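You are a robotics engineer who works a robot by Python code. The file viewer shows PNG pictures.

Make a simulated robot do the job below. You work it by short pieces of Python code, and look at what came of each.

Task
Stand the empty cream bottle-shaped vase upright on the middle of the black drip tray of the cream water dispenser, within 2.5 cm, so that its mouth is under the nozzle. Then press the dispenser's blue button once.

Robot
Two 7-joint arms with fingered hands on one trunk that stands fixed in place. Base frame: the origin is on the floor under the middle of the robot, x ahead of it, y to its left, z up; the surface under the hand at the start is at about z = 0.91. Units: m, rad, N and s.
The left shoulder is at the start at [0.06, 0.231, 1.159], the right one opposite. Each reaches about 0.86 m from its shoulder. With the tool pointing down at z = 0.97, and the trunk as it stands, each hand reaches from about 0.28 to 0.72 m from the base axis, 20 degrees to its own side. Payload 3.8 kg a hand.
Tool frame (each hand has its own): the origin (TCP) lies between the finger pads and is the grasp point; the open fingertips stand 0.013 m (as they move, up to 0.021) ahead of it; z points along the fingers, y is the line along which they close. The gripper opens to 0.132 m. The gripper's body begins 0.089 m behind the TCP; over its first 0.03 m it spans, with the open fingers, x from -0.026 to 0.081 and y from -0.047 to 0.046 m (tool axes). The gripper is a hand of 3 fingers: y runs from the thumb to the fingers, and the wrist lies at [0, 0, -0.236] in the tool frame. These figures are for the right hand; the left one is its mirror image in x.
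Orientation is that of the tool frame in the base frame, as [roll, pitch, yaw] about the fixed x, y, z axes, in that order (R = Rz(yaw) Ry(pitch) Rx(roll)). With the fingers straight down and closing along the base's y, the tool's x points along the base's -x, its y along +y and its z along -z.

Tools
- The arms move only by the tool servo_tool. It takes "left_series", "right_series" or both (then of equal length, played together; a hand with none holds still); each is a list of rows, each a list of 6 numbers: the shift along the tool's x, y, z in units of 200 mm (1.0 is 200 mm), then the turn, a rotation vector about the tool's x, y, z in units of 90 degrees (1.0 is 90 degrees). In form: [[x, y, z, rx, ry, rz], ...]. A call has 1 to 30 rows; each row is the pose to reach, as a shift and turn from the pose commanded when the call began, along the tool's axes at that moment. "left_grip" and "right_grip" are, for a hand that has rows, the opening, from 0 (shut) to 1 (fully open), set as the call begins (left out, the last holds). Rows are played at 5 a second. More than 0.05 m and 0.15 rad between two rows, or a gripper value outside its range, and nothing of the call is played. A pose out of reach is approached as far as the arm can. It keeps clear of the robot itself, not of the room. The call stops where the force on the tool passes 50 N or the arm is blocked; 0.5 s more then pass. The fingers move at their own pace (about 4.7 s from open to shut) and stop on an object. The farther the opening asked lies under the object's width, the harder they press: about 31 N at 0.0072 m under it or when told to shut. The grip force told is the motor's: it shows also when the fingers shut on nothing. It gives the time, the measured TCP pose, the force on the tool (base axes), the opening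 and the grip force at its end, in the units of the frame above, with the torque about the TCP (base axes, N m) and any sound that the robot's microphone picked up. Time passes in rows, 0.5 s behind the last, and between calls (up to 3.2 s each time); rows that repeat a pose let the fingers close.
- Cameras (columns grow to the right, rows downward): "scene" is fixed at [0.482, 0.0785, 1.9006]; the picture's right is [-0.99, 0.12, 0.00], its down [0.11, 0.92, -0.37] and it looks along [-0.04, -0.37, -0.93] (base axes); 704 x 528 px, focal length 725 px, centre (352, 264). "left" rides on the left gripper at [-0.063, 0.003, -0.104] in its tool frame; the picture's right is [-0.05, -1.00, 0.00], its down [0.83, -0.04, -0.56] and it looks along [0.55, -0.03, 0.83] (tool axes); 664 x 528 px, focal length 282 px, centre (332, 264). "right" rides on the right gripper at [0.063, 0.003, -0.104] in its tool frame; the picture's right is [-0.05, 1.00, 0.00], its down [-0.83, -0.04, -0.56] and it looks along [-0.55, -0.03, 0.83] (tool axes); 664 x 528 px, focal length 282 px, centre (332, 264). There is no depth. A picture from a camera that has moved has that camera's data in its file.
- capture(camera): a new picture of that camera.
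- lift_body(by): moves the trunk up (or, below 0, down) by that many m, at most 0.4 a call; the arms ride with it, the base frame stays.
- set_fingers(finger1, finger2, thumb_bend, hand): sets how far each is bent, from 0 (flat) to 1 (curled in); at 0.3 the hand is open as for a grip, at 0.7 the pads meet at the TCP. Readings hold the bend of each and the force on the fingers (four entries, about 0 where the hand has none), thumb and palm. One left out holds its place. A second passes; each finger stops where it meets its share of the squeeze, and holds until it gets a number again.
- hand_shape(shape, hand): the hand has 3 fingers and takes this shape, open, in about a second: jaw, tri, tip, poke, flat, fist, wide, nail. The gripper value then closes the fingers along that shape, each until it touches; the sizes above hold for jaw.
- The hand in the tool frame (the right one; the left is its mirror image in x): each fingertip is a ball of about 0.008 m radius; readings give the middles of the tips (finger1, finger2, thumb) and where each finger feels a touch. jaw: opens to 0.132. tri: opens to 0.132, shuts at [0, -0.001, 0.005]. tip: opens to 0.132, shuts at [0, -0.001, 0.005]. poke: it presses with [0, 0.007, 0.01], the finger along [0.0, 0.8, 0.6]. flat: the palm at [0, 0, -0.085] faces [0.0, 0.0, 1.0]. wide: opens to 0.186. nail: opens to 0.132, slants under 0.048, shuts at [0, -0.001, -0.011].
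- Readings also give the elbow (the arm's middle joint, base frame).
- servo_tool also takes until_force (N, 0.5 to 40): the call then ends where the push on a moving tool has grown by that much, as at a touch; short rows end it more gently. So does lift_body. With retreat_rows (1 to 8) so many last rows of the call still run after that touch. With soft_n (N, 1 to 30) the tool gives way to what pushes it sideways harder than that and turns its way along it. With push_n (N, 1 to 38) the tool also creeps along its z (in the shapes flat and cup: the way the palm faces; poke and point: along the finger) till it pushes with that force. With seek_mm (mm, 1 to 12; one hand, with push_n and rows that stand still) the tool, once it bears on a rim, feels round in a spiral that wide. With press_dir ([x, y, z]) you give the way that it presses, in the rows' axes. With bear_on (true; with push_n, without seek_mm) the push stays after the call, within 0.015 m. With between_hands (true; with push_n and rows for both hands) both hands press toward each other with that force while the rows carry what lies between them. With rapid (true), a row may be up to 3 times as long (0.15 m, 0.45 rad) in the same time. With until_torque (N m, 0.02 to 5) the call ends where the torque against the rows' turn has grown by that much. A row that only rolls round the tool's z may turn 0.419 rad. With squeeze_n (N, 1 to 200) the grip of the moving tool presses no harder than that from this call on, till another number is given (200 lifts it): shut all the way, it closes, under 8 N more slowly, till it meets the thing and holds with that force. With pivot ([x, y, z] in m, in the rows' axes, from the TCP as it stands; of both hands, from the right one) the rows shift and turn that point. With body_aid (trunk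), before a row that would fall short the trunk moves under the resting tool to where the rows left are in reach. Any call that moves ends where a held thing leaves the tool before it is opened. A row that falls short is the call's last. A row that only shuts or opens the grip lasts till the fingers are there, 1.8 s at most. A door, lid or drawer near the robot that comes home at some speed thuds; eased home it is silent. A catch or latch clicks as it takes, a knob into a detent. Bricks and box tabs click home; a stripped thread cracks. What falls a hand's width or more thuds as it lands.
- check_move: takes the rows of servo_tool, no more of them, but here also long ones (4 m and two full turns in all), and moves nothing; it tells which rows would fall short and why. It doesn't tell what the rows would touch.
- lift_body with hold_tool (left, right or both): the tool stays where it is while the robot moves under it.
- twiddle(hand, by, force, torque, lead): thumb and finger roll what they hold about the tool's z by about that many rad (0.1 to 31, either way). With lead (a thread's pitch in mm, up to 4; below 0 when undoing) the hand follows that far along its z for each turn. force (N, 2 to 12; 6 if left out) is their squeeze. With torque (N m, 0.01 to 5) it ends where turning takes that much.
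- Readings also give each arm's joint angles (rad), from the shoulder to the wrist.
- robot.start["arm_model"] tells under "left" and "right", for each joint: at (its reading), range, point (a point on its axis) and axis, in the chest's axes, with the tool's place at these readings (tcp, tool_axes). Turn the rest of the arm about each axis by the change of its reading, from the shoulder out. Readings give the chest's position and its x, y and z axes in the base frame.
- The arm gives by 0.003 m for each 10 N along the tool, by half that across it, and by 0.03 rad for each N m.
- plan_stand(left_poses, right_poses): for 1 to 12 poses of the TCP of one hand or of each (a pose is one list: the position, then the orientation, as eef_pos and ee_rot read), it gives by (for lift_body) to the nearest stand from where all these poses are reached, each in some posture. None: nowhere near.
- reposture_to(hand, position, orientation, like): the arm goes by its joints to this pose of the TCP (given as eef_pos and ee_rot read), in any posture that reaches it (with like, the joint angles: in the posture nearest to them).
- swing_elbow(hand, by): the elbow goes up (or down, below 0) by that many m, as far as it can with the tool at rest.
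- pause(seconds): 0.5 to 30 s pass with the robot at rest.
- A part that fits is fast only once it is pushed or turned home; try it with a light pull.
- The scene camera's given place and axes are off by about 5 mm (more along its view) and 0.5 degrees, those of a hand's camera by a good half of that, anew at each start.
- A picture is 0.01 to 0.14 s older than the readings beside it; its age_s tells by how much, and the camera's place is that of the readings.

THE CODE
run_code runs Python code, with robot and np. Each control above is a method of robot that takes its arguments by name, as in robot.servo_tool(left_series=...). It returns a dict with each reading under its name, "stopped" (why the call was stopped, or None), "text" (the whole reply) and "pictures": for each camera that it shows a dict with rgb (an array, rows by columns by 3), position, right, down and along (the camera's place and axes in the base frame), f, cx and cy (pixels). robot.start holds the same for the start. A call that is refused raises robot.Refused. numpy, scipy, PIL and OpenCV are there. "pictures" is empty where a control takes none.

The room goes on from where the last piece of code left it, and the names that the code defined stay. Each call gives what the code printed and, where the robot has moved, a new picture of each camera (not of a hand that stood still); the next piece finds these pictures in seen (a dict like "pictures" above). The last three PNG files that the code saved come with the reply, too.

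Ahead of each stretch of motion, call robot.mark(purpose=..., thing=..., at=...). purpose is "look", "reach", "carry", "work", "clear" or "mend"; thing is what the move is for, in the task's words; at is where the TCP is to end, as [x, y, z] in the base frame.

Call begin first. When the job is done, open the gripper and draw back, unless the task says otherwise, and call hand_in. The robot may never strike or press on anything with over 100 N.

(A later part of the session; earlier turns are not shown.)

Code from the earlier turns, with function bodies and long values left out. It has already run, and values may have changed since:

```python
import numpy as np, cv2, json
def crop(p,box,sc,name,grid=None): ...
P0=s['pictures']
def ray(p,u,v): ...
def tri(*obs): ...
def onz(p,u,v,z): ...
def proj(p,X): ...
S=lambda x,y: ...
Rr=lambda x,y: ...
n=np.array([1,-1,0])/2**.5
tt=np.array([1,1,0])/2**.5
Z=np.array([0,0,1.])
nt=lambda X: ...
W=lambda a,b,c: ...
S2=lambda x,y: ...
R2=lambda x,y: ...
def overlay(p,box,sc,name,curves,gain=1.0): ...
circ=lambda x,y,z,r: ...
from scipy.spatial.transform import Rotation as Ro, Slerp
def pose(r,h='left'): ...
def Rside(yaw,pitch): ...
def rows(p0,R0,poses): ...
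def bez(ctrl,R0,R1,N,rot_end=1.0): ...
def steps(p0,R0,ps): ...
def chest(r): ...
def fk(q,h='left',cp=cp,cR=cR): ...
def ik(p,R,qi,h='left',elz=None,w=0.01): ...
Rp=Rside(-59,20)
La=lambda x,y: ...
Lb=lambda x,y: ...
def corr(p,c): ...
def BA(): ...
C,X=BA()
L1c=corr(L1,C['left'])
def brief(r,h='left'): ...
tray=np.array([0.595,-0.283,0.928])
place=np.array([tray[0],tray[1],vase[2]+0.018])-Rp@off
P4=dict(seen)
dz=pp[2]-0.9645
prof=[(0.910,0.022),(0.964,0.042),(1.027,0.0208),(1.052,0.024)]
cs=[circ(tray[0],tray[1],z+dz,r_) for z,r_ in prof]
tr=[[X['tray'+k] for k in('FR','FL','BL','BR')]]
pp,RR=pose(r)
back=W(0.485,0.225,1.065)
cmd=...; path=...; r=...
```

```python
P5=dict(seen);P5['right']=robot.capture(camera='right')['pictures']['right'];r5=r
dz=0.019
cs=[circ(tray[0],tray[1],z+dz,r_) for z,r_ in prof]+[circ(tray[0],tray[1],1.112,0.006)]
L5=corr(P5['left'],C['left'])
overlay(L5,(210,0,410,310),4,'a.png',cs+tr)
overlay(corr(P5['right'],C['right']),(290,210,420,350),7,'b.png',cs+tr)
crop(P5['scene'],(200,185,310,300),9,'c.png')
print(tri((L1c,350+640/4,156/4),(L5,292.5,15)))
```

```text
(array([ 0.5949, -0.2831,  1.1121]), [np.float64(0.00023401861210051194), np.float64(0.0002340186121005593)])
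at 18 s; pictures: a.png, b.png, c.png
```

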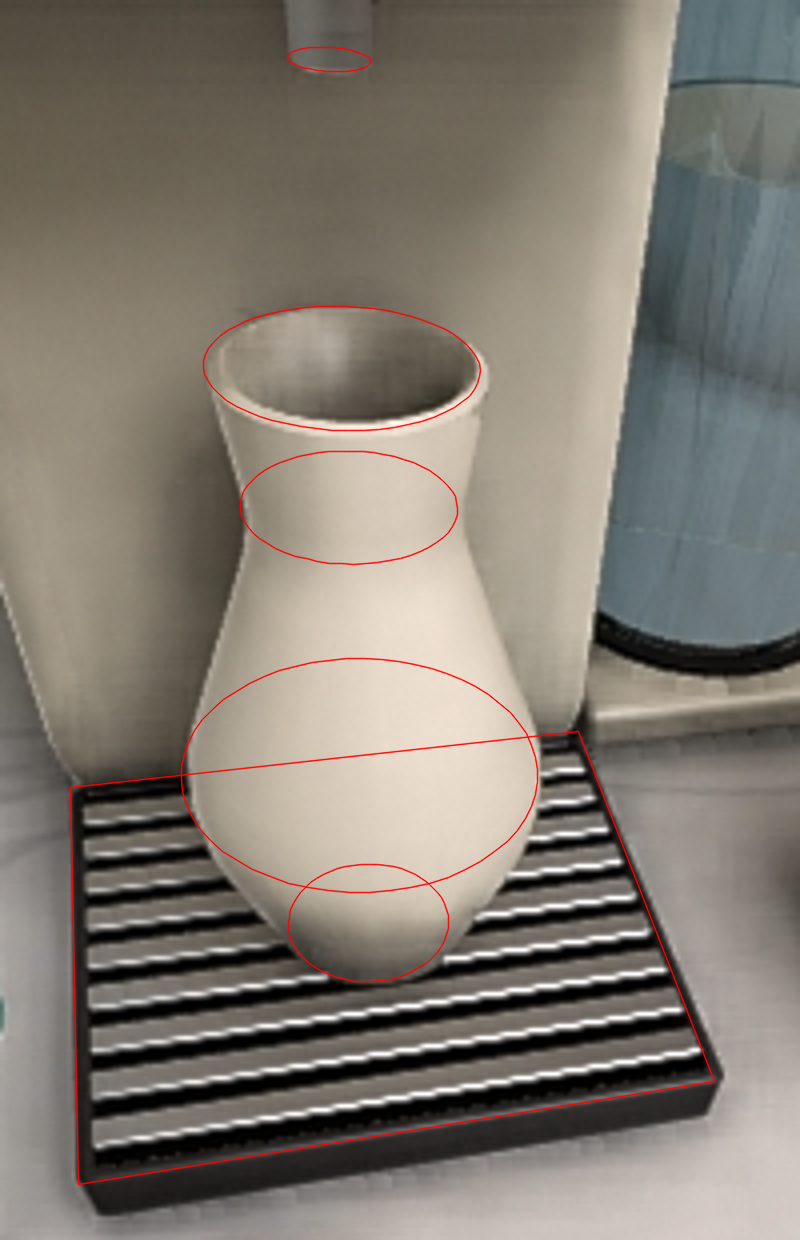

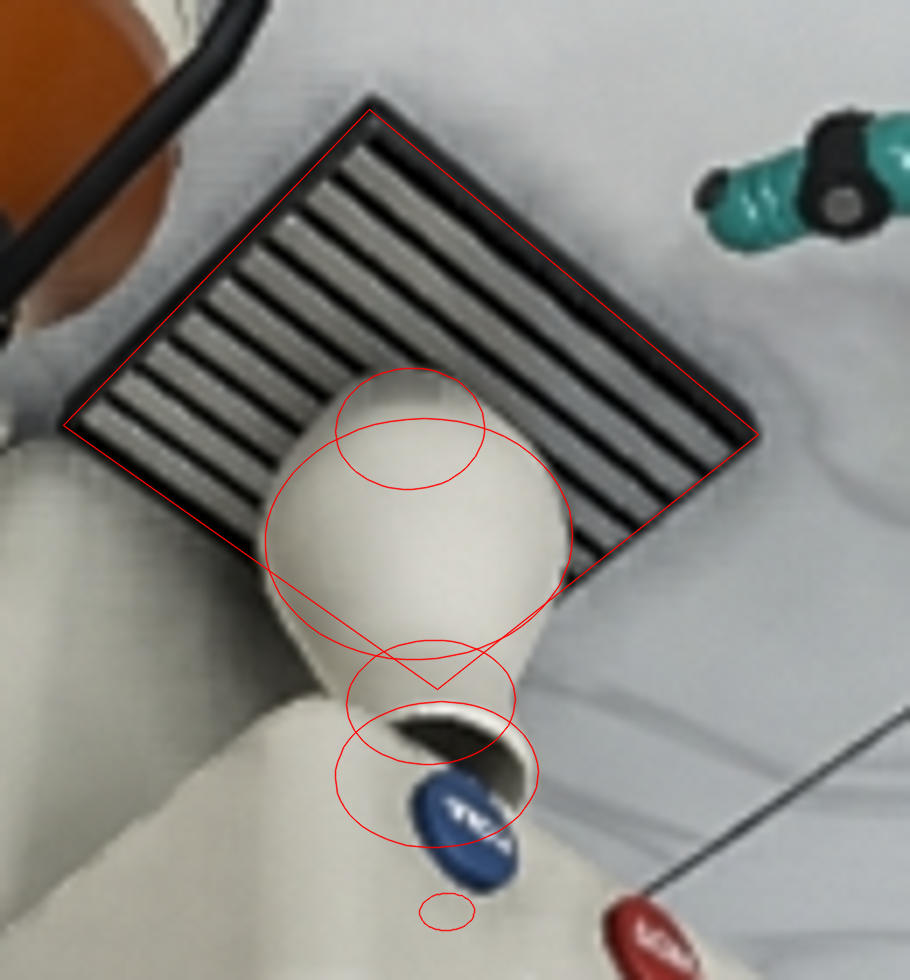

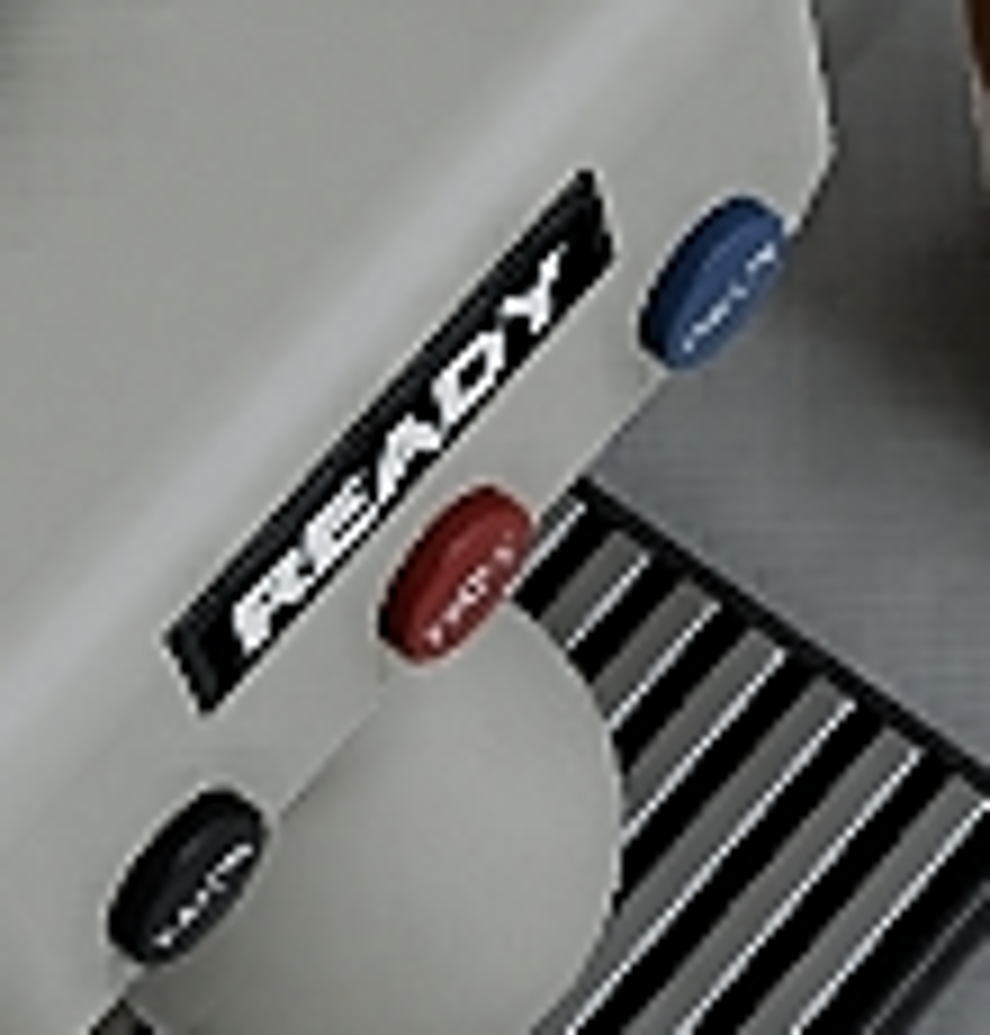

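```python
blue=X['blue'].copy()
robot.mark(purpose='reach',thing="dispenser's blue button",at=(blue-n*0.012).tolist())
r=robot.hand_shape(shape='poke',hand='left');brief(r)
```

```text
stopped None t 19.4
left_eef_pos: [0.5027, -0.1834, 1.0645]
left_ee_rot: [-3.13, 1.221, 2.121]
left_ft_force: [-0.4, 0.4, -0.2]
left_wrist_torque: [-0.01, 0.01, 0.0]
left_grip_width: 0.0002
left_grasp_force: 0.0
left_shape: poke
left_bend: [0.74, 0.72, 1.0]
left_finger forces: [0.0, 0.0, 0.1, 0.0, 0.1, 0.1]
left_fingertips: [[-0.0118, 0.0158, -0.0184], [0.0125, 0.0166, -0.019], [-0.0001, 0.026, -0.0152]]
left_joint angles: [1.798, 0.696, -1.248, 1.963, -2.566, 0.707, -0.461]
left_elbow: [0.3836, 0.3071, 1.142]
chest position: [0.0204, -0.0001, 1.1325]
at 19 s; pictures: scene, left
```

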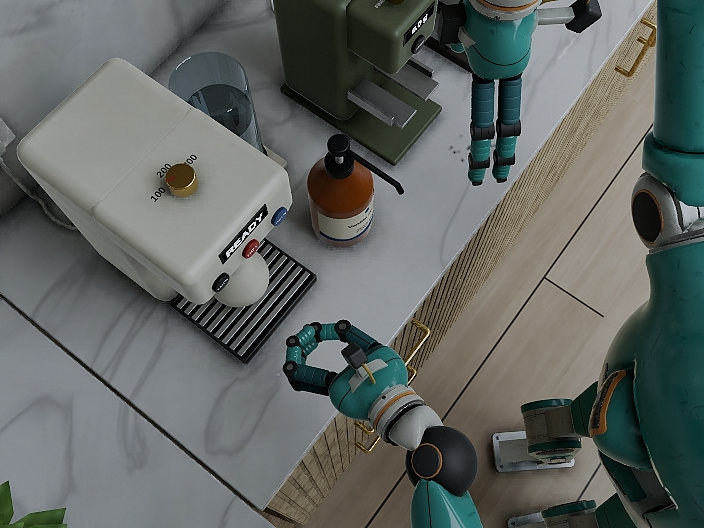

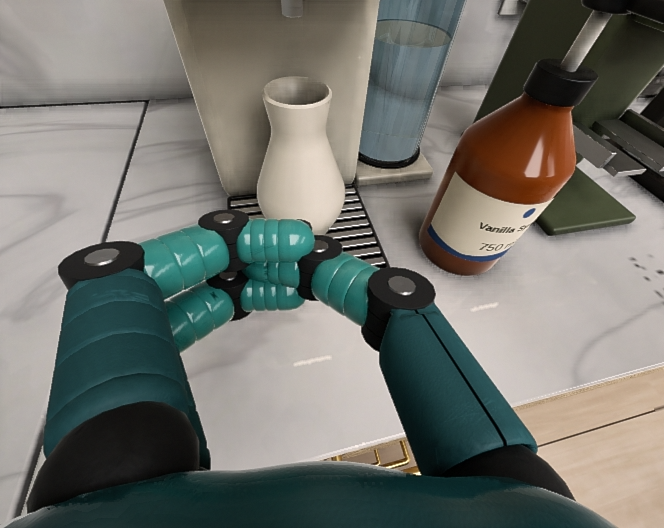

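```python
c=robot.capture(camera='scene');print(c['text'])
crop(c['pictures']['scene'],(270,305,420,430),7,'a.png')
c2=robot.capture(camera='left');crop(c2['pictures']['left'],(40,180,460,380),3,'b.png')
```

```text
taken
at 19 s; pictures: a.png, b.png
```

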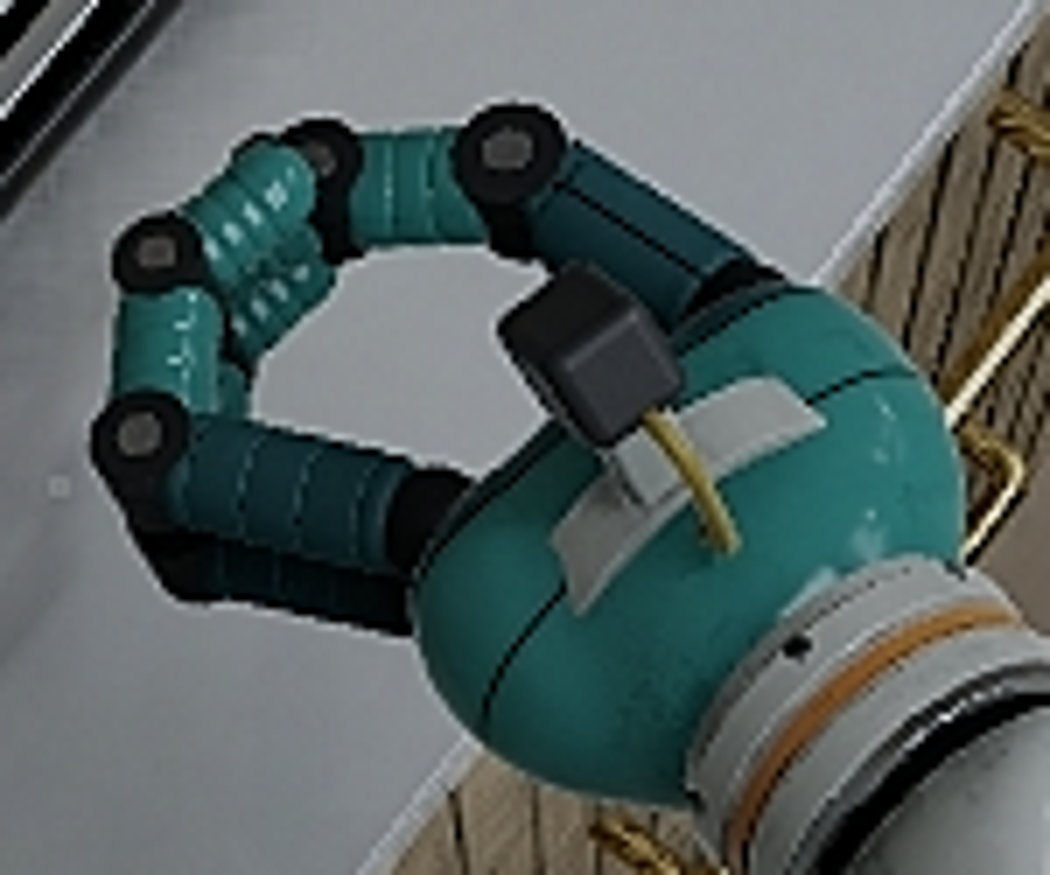

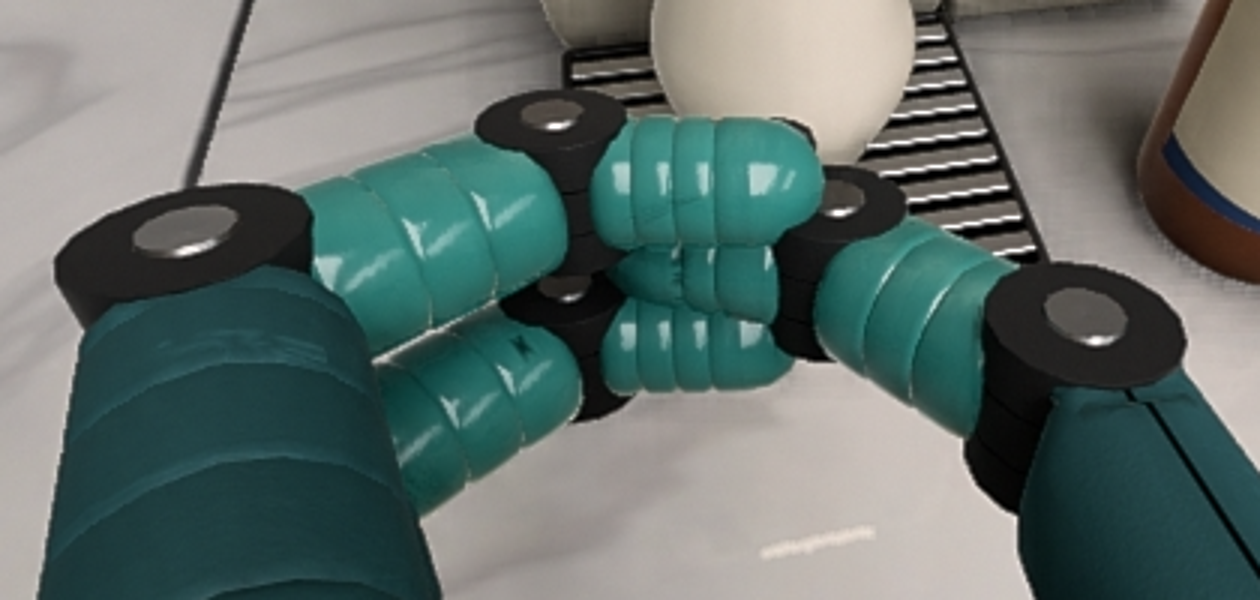

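```python
r=robot.set_fingers(finger1=0.48,hand='left');brief(r)
```

```text
stopped None t 20.7
left_eef_pos: [0.5028, -0.1834, 1.0645]
left_ee_rot: [-3.13, 1.221, 2.121]
left_ft_force: [0.7, 0.5, 0.3]
left_mean force: [0.07, 0.03, -0.04]
left_wrist_torque: [0.02, 0.01, 0.01]
left_grip_width: 0.0011
left_grasp_force: 0.1
left_shape: fingers
left_bend: [0.73, 0.73, 1.0]
left_finger forces: [0.0, 0.0, 0.0, 0.1, 0.1, 0.0]
left_fingertips: [[-0.0121, 0.0142, -0.0148], [0.0121, 0.0162, -0.0187], [-0.0001, 0.0265, -0.0163]]
left_joint angles: [1.798, 0.696, -1.248, 1.963, -2.566, 0.707, -0.461]
left_elbow: [0.3836, 0.3071, 1.142]
chest position: [0.0204, -0.0001, 1.1325]
at 21 s; pictures: scene
```

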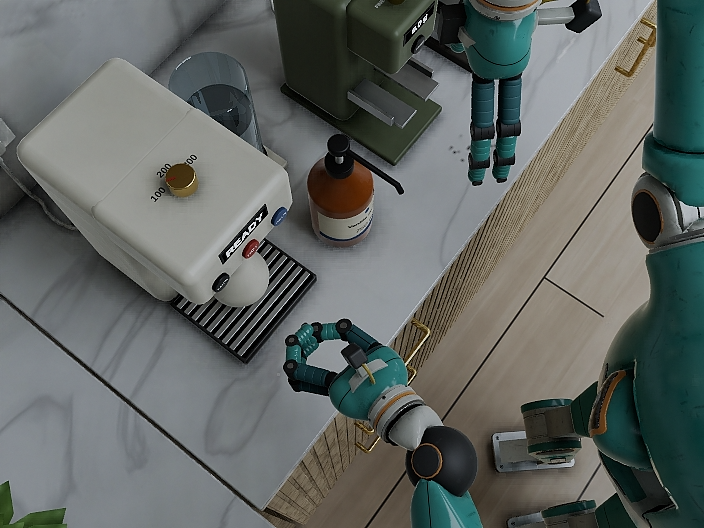

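```python
robot.mark(purpose='mend',thing="pointing finger for the blue button",at=list(map(float,r['left_eef_pos'])))
r=robot.set_fingers(finger1=0.46,thumb_bend=0.72,hand='left');brief(r)
crop(robot.capture(camera='left')['pictures']['left'],(0,130,664,420),2,'b.png')
```

```text
stopped None t 21.7
left_eef_pos: [0.5028, -0.1834, 1.0645]
left_ee_rot: [-3.13, 1.221, 2.121]
left_ft_force: [0.0, 0.0, 0.6]
left_mean force: [-0.15, -0.27, 0.05]
left_wrist_torque: [0.01, 0.01, -0.02]
left_grip_width: 0.0006
left_grasp_force: 0.2
left_shape: fingers
left_bend: [0.72, 0.74, 1.0]
left_finger forces: [0.1, 0.0, 0.1, 0.0, 0.0, 0.1]
left_fingertips: [[-0.0124, 0.0149, -0.0132], [0.0114, 0.0133, -0.0213], [-0.0002, 0.0233, -0.019]]
left_joint angles: [1.798, 0.696, -1.248, 1.963, -2.566, 0.707, -0.461]
left_elbow: [0.3836, 0.3071, 1.142]
chest position: [0.0204, -0.0001, 1.1325]
at 22 s; pictures: scene, b.png
```

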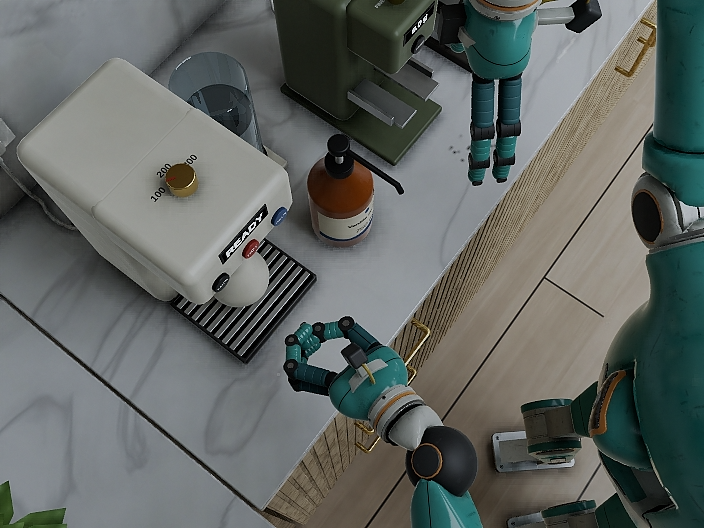

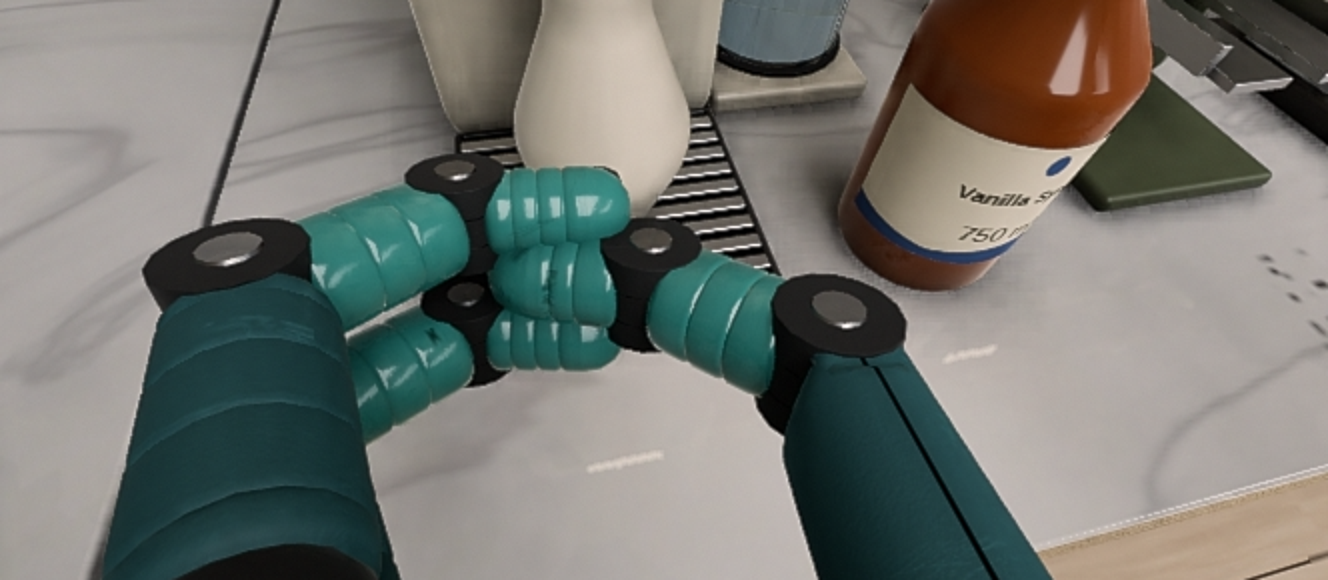

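```python
r=robot.hand_shape(shape='jaw',hand='left');brief(r)
crop(robot.capture(camera='left')['pictures']['left'],(0,130,664,420),2,'b.png')
```

```text
stopped None t 22.6
left_eef_pos: [0.5027, -0.1835, 1.0645]
left_ee_rot: [-3.13, 1.221, 2.121]
left_ft_force: [0.5, 0.6, 0.2]
left_wrist_torque: [0.05, 0.0, 0.02]
left_grip_width: 0.1317
left_grasp_force: 0.1
left_shape: jaw
left_bend: [0.31, 0.3, 0.23]
left_finger forces: [0.1, 0.1, 0.1, 0.0, 0.0, 0.0]
left_fingertips: [[-0.012, 0.0726, 0.0057], [0.012, 0.0737, 0.0063], [-0.0006, -0.0737, 0.0057]]
left_joint angles: [1.798, 0.696, -1.248, 1.963, -2.566, 0.707, -0.461]
left_elbow: [0.3836, 0.3071, 1.142]
chest position: [0.0204, -0.0001, 1.1325]
at 23 s; pictures: scene, left, b.png
```

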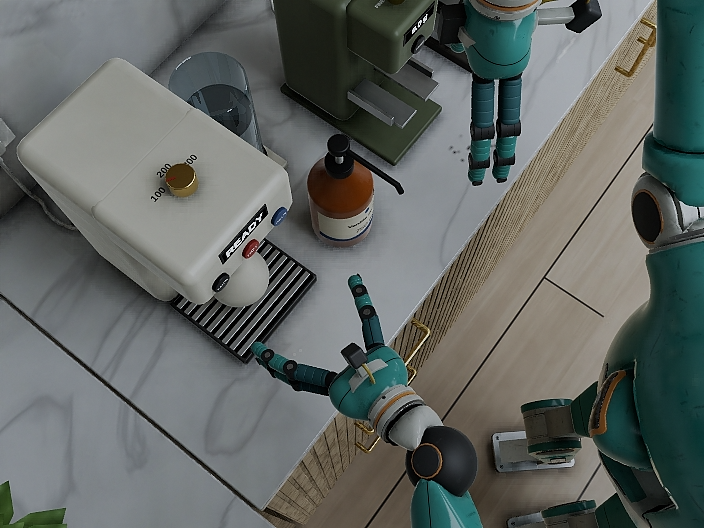

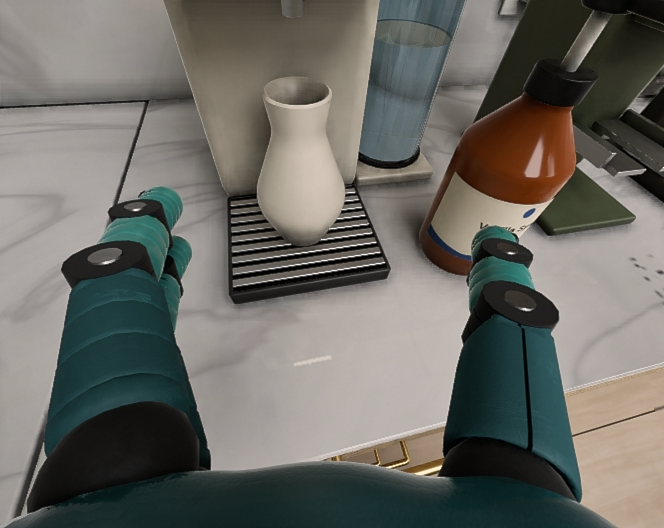

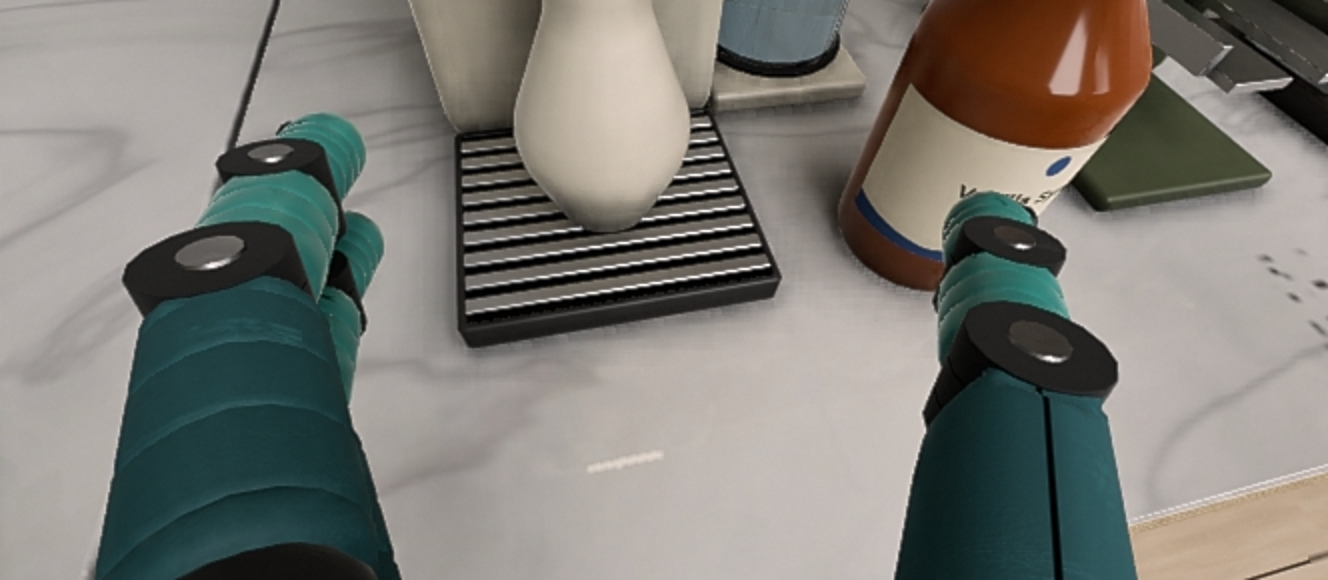

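```python
robot.mark(purpose='reach',thing="dispenser's blue button",at=(blue-n*0.008-Rside(-56,24)@np.array([-0.012,0.045,0.005])).tolist())
r=robot.set_fingers(finger1=0.45,finger2=0.63,thumb_bend=0.7,hand='left');brief(r)
crop(robot.capture(camera='left')['pictures']['left'],(0,130,664,420),2,'b.png')
crop(robot.capture(camera='scene')['pictures']['scene'],(255,290,420,430),6,'a.png')
```

```text
stopped None t 23.9
left_eef_pos: [0.5028, -0.1834, 1.0645]
left_ee_rot: [-3.13, 1.221, 2.121]
left_ft_force: [-0.3, 1.0, 0.4]
left_mean force: [-0.38, -0.04, -0.06]
left_wrist_torque: [0.0, 0.01, 0.02]
left_grip_width: 0.0726
left_grasp_force: 0.0
left_shape: fingers
left_bend: [0.41, 0.55, 0.7]
left_finger forces: [0.1, 0.0, 0.1, 0.0, 0.0, 0.1]
left_fingertips: [[-0.0123, 0.0561, 0.0059], [0.0124, 0.0292, 0.0101], [-0.0003, -0.0301, 0.0129]]
left_joint angles: [1.798, 0.696, -1.248, 1.963, -2.566, 0.707, -0.461]
left_elbow: [0.3836, 0.3071, 1.142]
chest position: [0.0204, -0.0001, 1.1325]
at 24 s; pictures: scene, left, b.png, a.png
```

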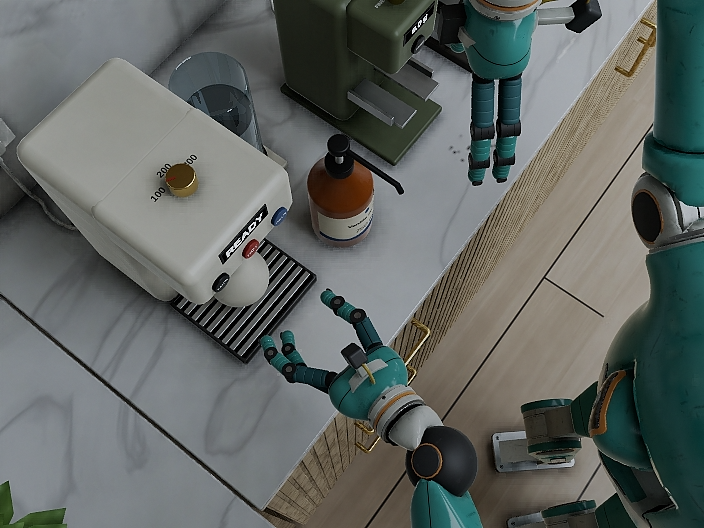

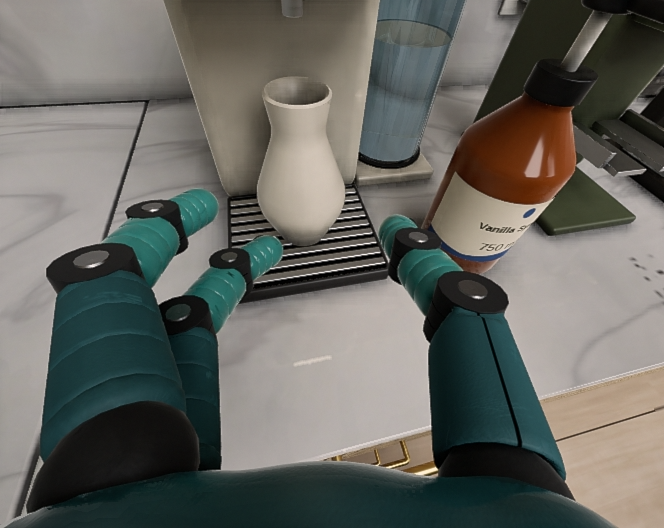

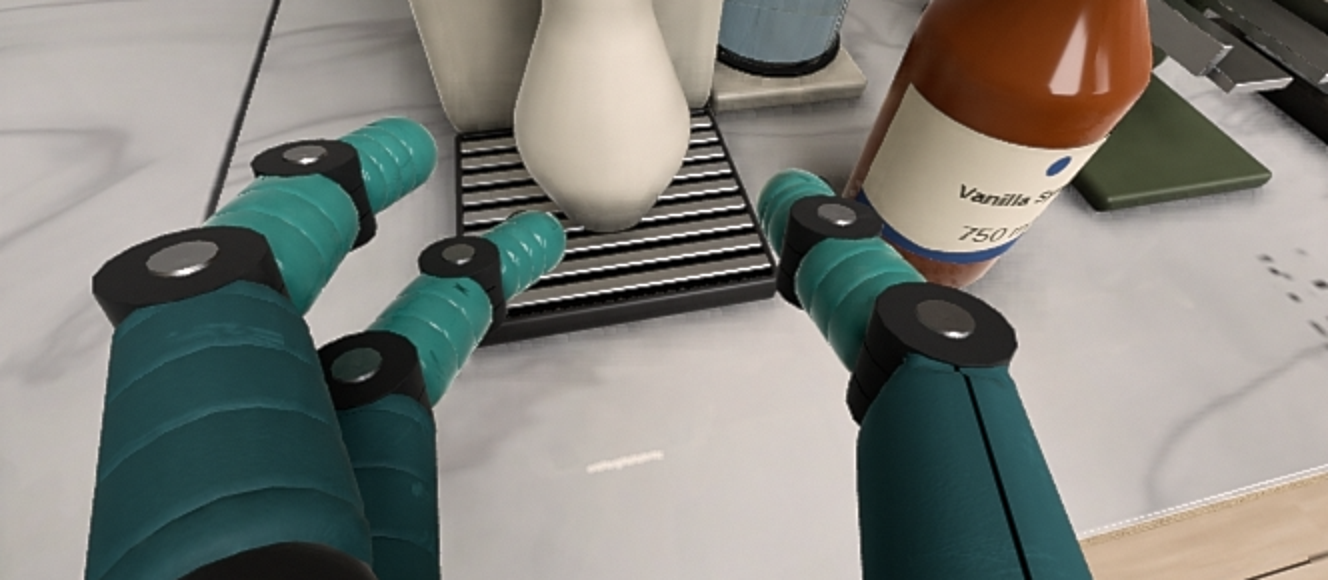

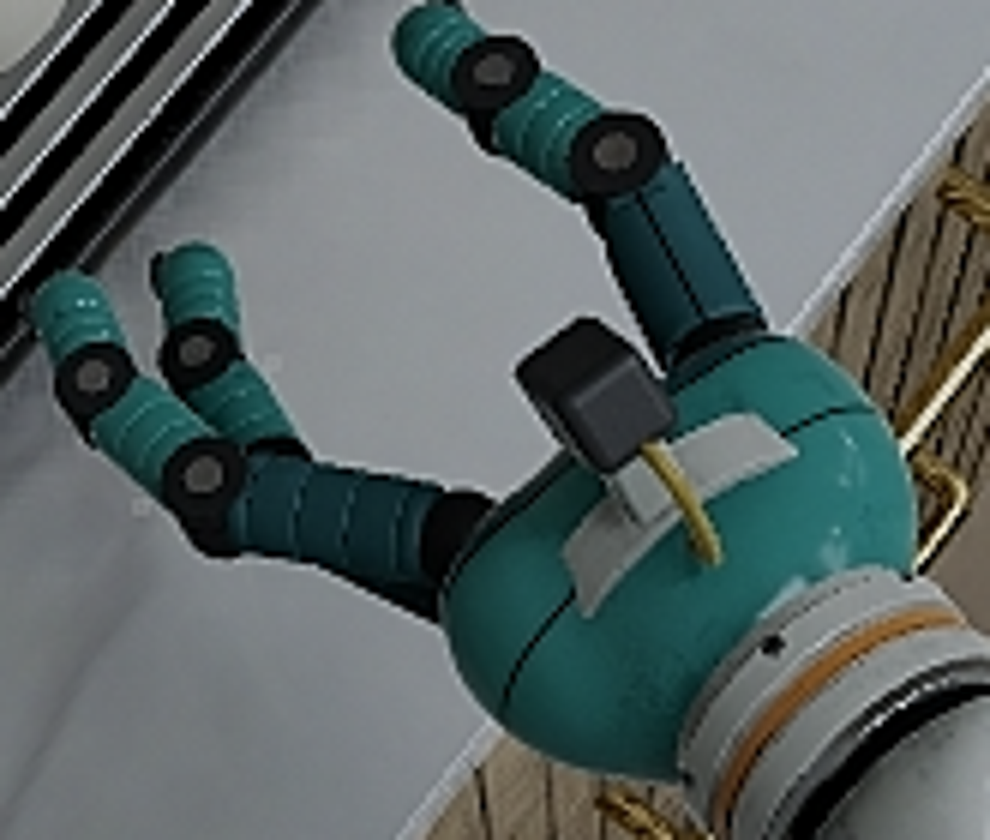

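```python
ft=np.array(r['left_fingertips'])
Sc=corr(P0['scene'],C['scene']);Rc=corr(P0['right'],C['right'])
bf,e=tri((Sc,200+727/9,185+293/9),(Rc,270+438/5,200+640/5));print('blue face',bf,nt(bf),e)
pump=tri((Sc,338.5,143.5),(Rc,272.5,270))[0];spout=tri((Sc,399,186),(Rc,321,217))[0];print(nt(pump),nt(spout))
sp=np.linspace(pump,spout,10)
rp,rR=pose(r,'right');rh=np.array([rp+rR@np.array([x,y,z]) for x in(-.012,.012) for y,z in((.074,.005),(.075,-.04),(.05,-.07),(.03,-.1))])
body=[((0,-.03,.013),.009),((0,-.052,-.033),.015),((0,-.03,-.085),.015),((0,-.015,-.11),.032),((0,0,-.16),.035),((0,0,-.2),.035),((0,0,-.236),.04),((-.063,0,-.104),.02)]
for yaw,pit,roll in((-59,20,0),(-59,20,15),(-62,22,15),(-62,25,15),(-62,22,20)):
    Rb=Rside(yaw,pit)@Ro.from_rotvec([0,0,-np.radians(roll)]).as_matrix()
    T=bf-n*0.008-Rb@ft[0]
    print(yaw,pit,roll,'tips',[nt(T+Rb@f).round(3).tolist() for f in ft],
      'spout',round(min(np.linalg.norm(sp-(T+Rb@np.array(b)),axis=1).min()-rr-0.008 for b,rr in body),3),
      'rhand',round(min(np.linalg.norm(rh-(T+Rb@np.array(b)),axis=1).min()-rr-0.013 for b,rr in body),3))
```

```text
blue face [ 0.5221 -0.2801  1.1557] [0.5672 0.1712 1.1557] [np.float64(0.0002506508924391763), np.float64(0.0002506508924391025)]
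[0.583  0.0454 1.1328] [0.4928 0.0448 1.1284]
-59 20 0 tips [[0.559, 0.171, 1.156], [0.548, 0.146, 1.131], [0.541, 0.087, 1.142]] spout 0.02 rhand 0.077
-59 20 15 tips [[0.559, 0.171, 1.156], [0.55, 0.14, 1.138], [0.548, 0.085, 1.163]] spout 0.034 rhand 0.069
-62 22 15 tips [[0.559, 0.171, 1.156], [0.547, 0.141, 1.138], [0.544, 0.086, 1.163]] spout 0.034 rhand 0.071
-62 25 15 tips [[0.559, 0.171, 1.156], [0.547, 0.141, 1.139], [0.544, 0.085, 1.162]] spout 0.034 rhand 0.065
-62 22 20 tips [[0.559, 0.171, 1.156], [0.548, 0.139, 1.141], [0.547, 0.086, 1.17]] spout 0.039 rhand 0.068
at 24 s; pictures: none, as the robot has not moved
```

```python
Rb=Rside(-61,22)@Ro.from_rotvec([0,0,-np.radians(10)]).as_matrix()
T=bf-n*0.008-Rb@ft[0]
pre=T-n*0.02
path=bez([cmd[0],cmd[0]+Z*0.06,pre-n*0.025+tt*0.02,pre],cmd[1],Rb,10)
rw=rows(*cmd,path)
c=robot.check_move(left_series=rw+rows(*cmd,[(T+n*0.01,Rb)]))['text'];print(c)
if c.startswith('every'):
    robot.mark(purpose='reach',thing="dispenser's blue button",at=T.tolist())
    r=robot.servo_tool(left_series=rw);brief(r);cmd=path[-1]
    pp,RR=pose(r);print([nt(pp+RR@np.array(f)) for f in r['left_fingertips']])
    crop(robot.capture(camera='right')['pictures']['right'],(250,210,450,400),5,'b.png')
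    crop(robot.capture(camera='scene')['pictures']['scene'],(220,140,420,300),5,'a.png')
```

```text
every row is in reach
left fingertips at the last pose, as now bent (base frame): [[0.523, -0.282, 1.156], [0.496, -0.293, 1.136], [0.451, -0.33, 1.156]]
stopped None t 26.6
left_eef_pos: [0.4493, -0.2827, 1.1564]
left_ee_rot: [-2.731, 1.153, 2.519]
left_ft_force: [0.6, -0.2, -0.5]
left_wrist_torque: [0.03, -0.02, -0.01]
left_grip_width: 0.045
left_grasp_force: 0.0
left_shape: fingers
left_bend: [0.45, 0.63, 0.7]
left_finger forces: [0.0, 0.0, 0.0, 0.1, 0.0, 0.1]
left_fingertips: [[-0.0114, 0.049, 0.0047], [0.012, 0.0206, 0.005], [-0.0006, -0.0092, 0.0034]]
left_joint angles: [2.073, 0.445, -1.164, 1.778, -2.318, 0.867, -0.328]
left_elbow: [0.3823, 0.2022, 1.2075]
left joints allow a turn about the tool's z of: [4.014, -3.84]
chest position: [0.0214, 0.0007, 1.1318]
[array([0.5367, 0.1646, 1.1571]), array([0.5216, 0.1356, 1.1402]), array([0.5189, 0.1081, 1.1572])]
at 27 s; pictures: scene, left, b.png, a.png
```

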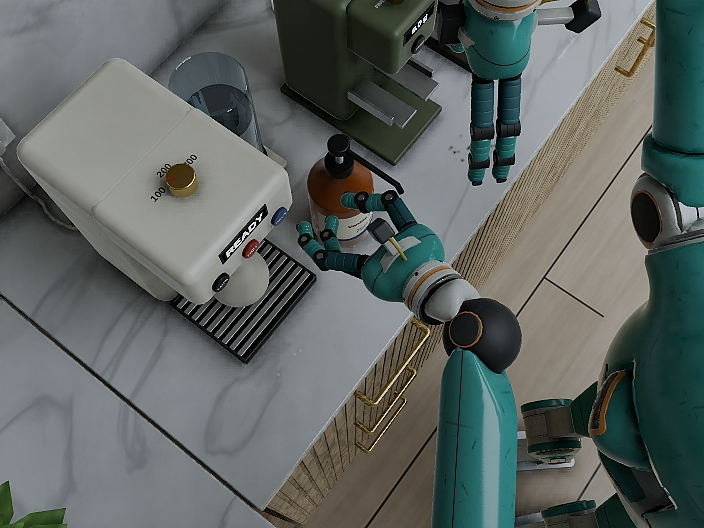

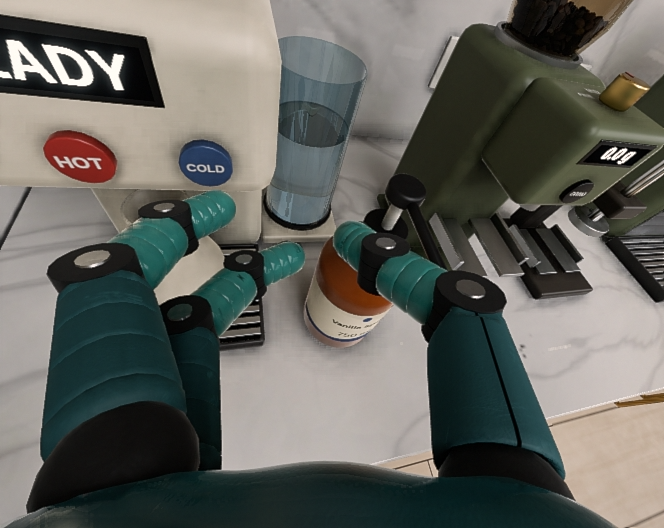

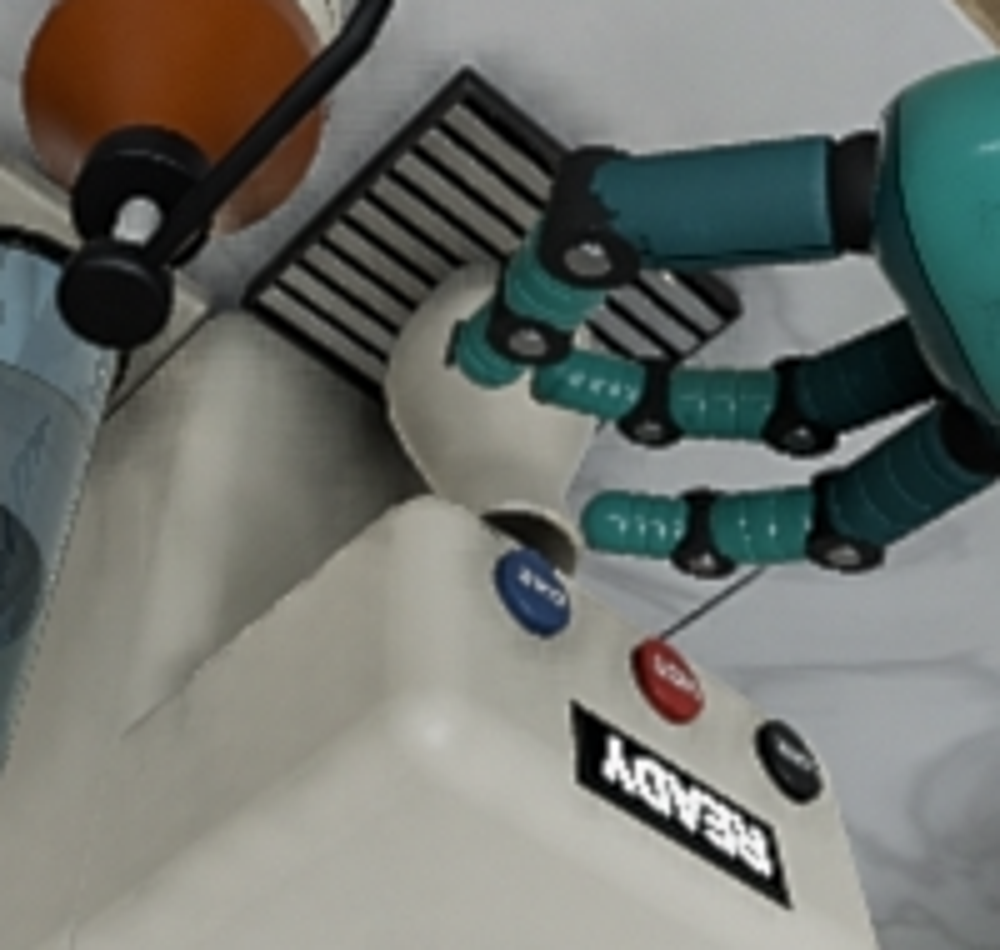

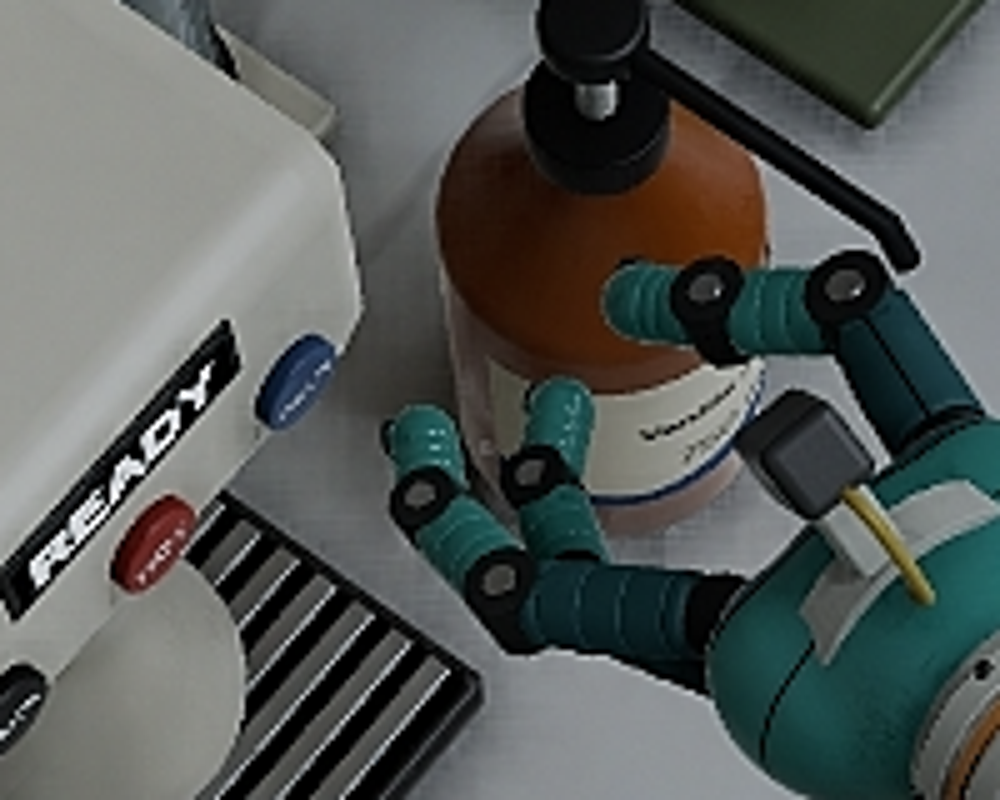

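```python
P6=dict(seen);L6=corr(P6['left'],C['left'])
b2,e=tri((Sc,200+727/9,185+293/9),(Rc,270+438/5,200+640/5),(L6,205.5,164));print(nt(b2),e,proj(L6,bf))
assert np.linalg.norm(b2-bf)<0.004
pp,RR=pose(r);tip=pp+RR@np.array(r['left_fingertips'][0])
d=(b2-n*0.008)-tip;dn=d@n;lat=d-dn*n;print(dn,lat)
ds=[0.004,0.008,0.012,0.016]+list(np.arange(dn-0.003,dn+0.0125,0.0015))
path=[(cmd[0]+n*x+lat*min(1,x/0.016),Rb) for x in ds]
last=path[-1][0]
path+=[(last-n*x,Rb) for x in (0.008,0.02,0.035)]
robot.mark(purpose='work',thing="dispenser's blue button",at=(pp+d+n*0.004).tolist())
r=robot.servo_tool(left_series=rows(*cmd,path),until_force=7,retreat_rows=3);brief(r)
pp,RR=pose(r);print([nt(pp+RR@np.array(f)) for f in r['left_fingertips']])
crop(robot.capture(camera='right')['pictures']['right'],(250,210,450,400),5,'b.png')
```

```text
[0.5672 0.1709 1.1564] [np.float64(0.0006745776188121246), np.float64(0.00028735103424165615), np.float64(0.0007026440072120051)] [204.6742 166.6251]
0.022458845475553355 [ 0.0045  0.0045 -0.0007]
stopped None t 30.2
left_eef_pos: [0.4464, -0.2709, 1.1546]
left_ee_rot: [-2.728, 1.152, 2.522]
left_ft_force: [-0.6, 0.5, 0.0]
left_wrist_torque: [0.0, 0.01, 0.0]
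left_grip_width: 0.0451
left_grasp_force: 0.0
left_shape: fingers
left_bend: [0.45, 0.63, 0.7]
left_finger forces: [0.0, 0.0, 0.0, 0.0, 0.0, 0.0]
left_fingertips: [[-0.0118, 0.0503, 0.0062], [0.012, 0.0206, 0.005], [-0.0006, -0.0092, 0.0034]]
left_joint angles: [2.054, 0.476, -1.152, 1.827, -2.325, 0.885, -0.323]
left_elbow: [0.3844, 0.2164, 1.2054]
left joints allow a turn about the tool's z of: [3.84, -3.84]
a touch in row 11; it went on from row 16
chest position: [0.0211, 0.001, 1.1319]
heard: click
[array([0.5281, 0.1718, 1.1549]), array([0.5112, 0.1419, 1.1384]), array([0.5085, 0.1144, 1.1554])]
at 30 s; pictures: scene, left, b.png
```

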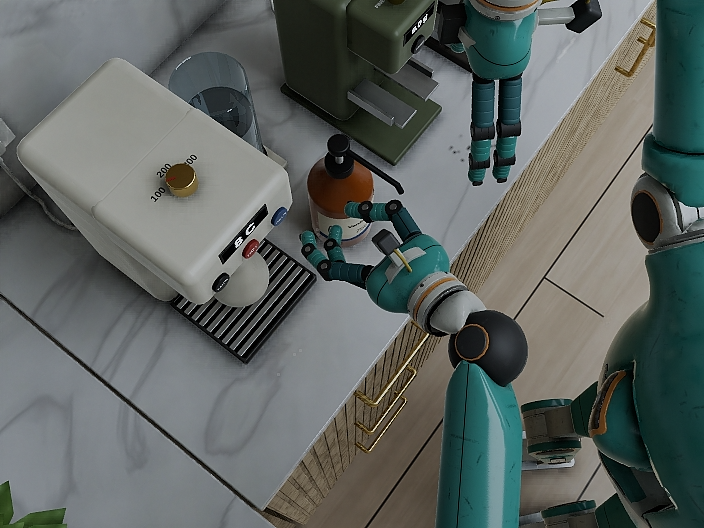

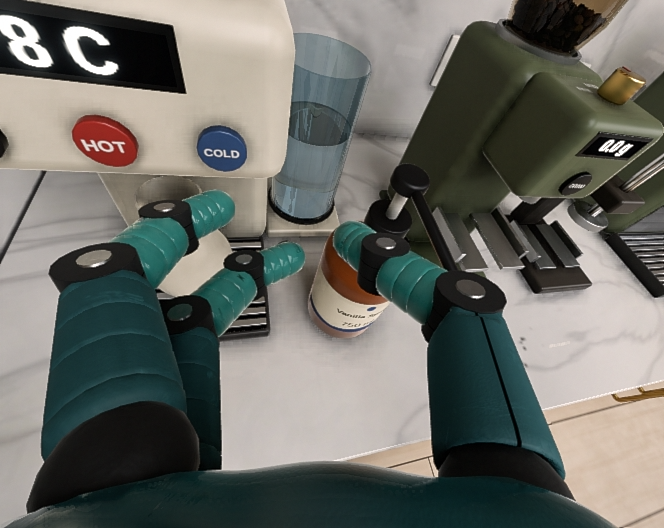

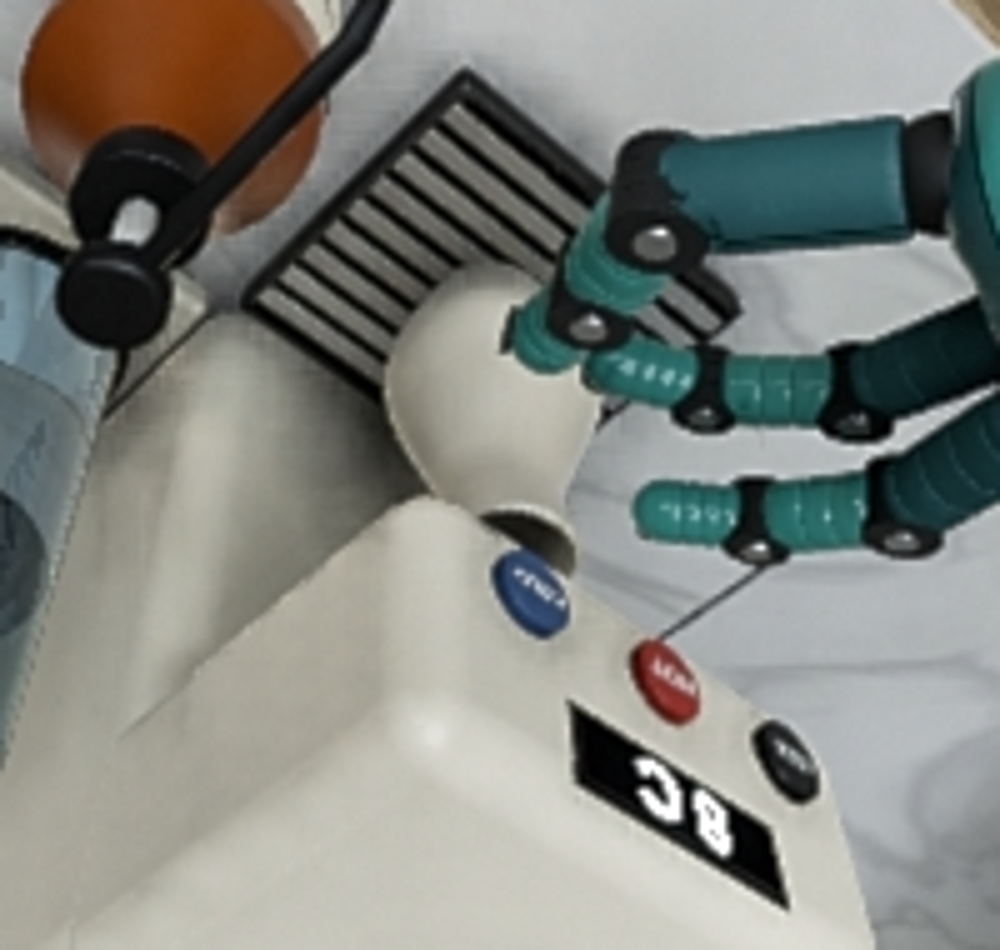

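```python
cmd=(pp,Rb)
end=W(0.41,0.235,1.14)
path=bez([pp,pp-n*0.04+tt*0.04+Z*0.005,end],Rb,Rside(-57,22),9)
rw=rows(*cmd,path)
c=robot.check_move(left_series=rw)['text'];print(c)
if c.startswith('every'):
    robot.mark(purpose='clear',thing="dispenser's blue button",at=end.tolist())
    r=robot.servo_tool(left_series=rw,left_grip=1.0);brief(r);cmd=path[-1]
    crop(r['pictures']['left'],(200,0,460,260),4,'a.png')
```

```text
every row is in reach
left fingertips at the last pose, as now bent (base frame): [[0.503, -0.104, 1.149], [0.473, -0.112, 1.127], [0.45, -0.131, 1.139]]
stopped None t 32.5
left_eef_pos: [0.4551, -0.1238, 1.141]
left_ee_rot: [-3.132, 1.184, 2.153]
left_ft_force: [0.8, -0.2, 0.4]
left_wrist_torque: [-0.01, 0.02, 0.0]
left_grip_width: 0.1321
left_grasp_force: 0.0
left_shape: jaw
left_bend: [0.29, 0.3, 0.29]
left_finger forces: [0.1, 0.0, 0.0, 0.1, 0.1, 0.0]
left_fingertips: [[-0.0128, 0.0748, 0.0062], [0.0117, 0.0741, 0.0058], [-0.0001, -0.0752, 0.0044]]
left_joint angles: [1.943, 0.918, -1.155, 2.208, -2.304, 0.841, -0.442]
left_elbow: [0.36, 0.3573, 1.2074]
left joints allow a turn about the tool's z of: [3.491, -4.712]
chest position: [0.0206, -0.0001, 1.1327]
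Traceback (most recent call last):
  File "code27", line 10, in <module>
    crop(r['pictures']['left'],(200,0,460,260),4,'a.png')
         ~~~~~~~~~~~~~^^^^^^^^
KeyError: 'left'
at 32 s; pictures: scene, left
```

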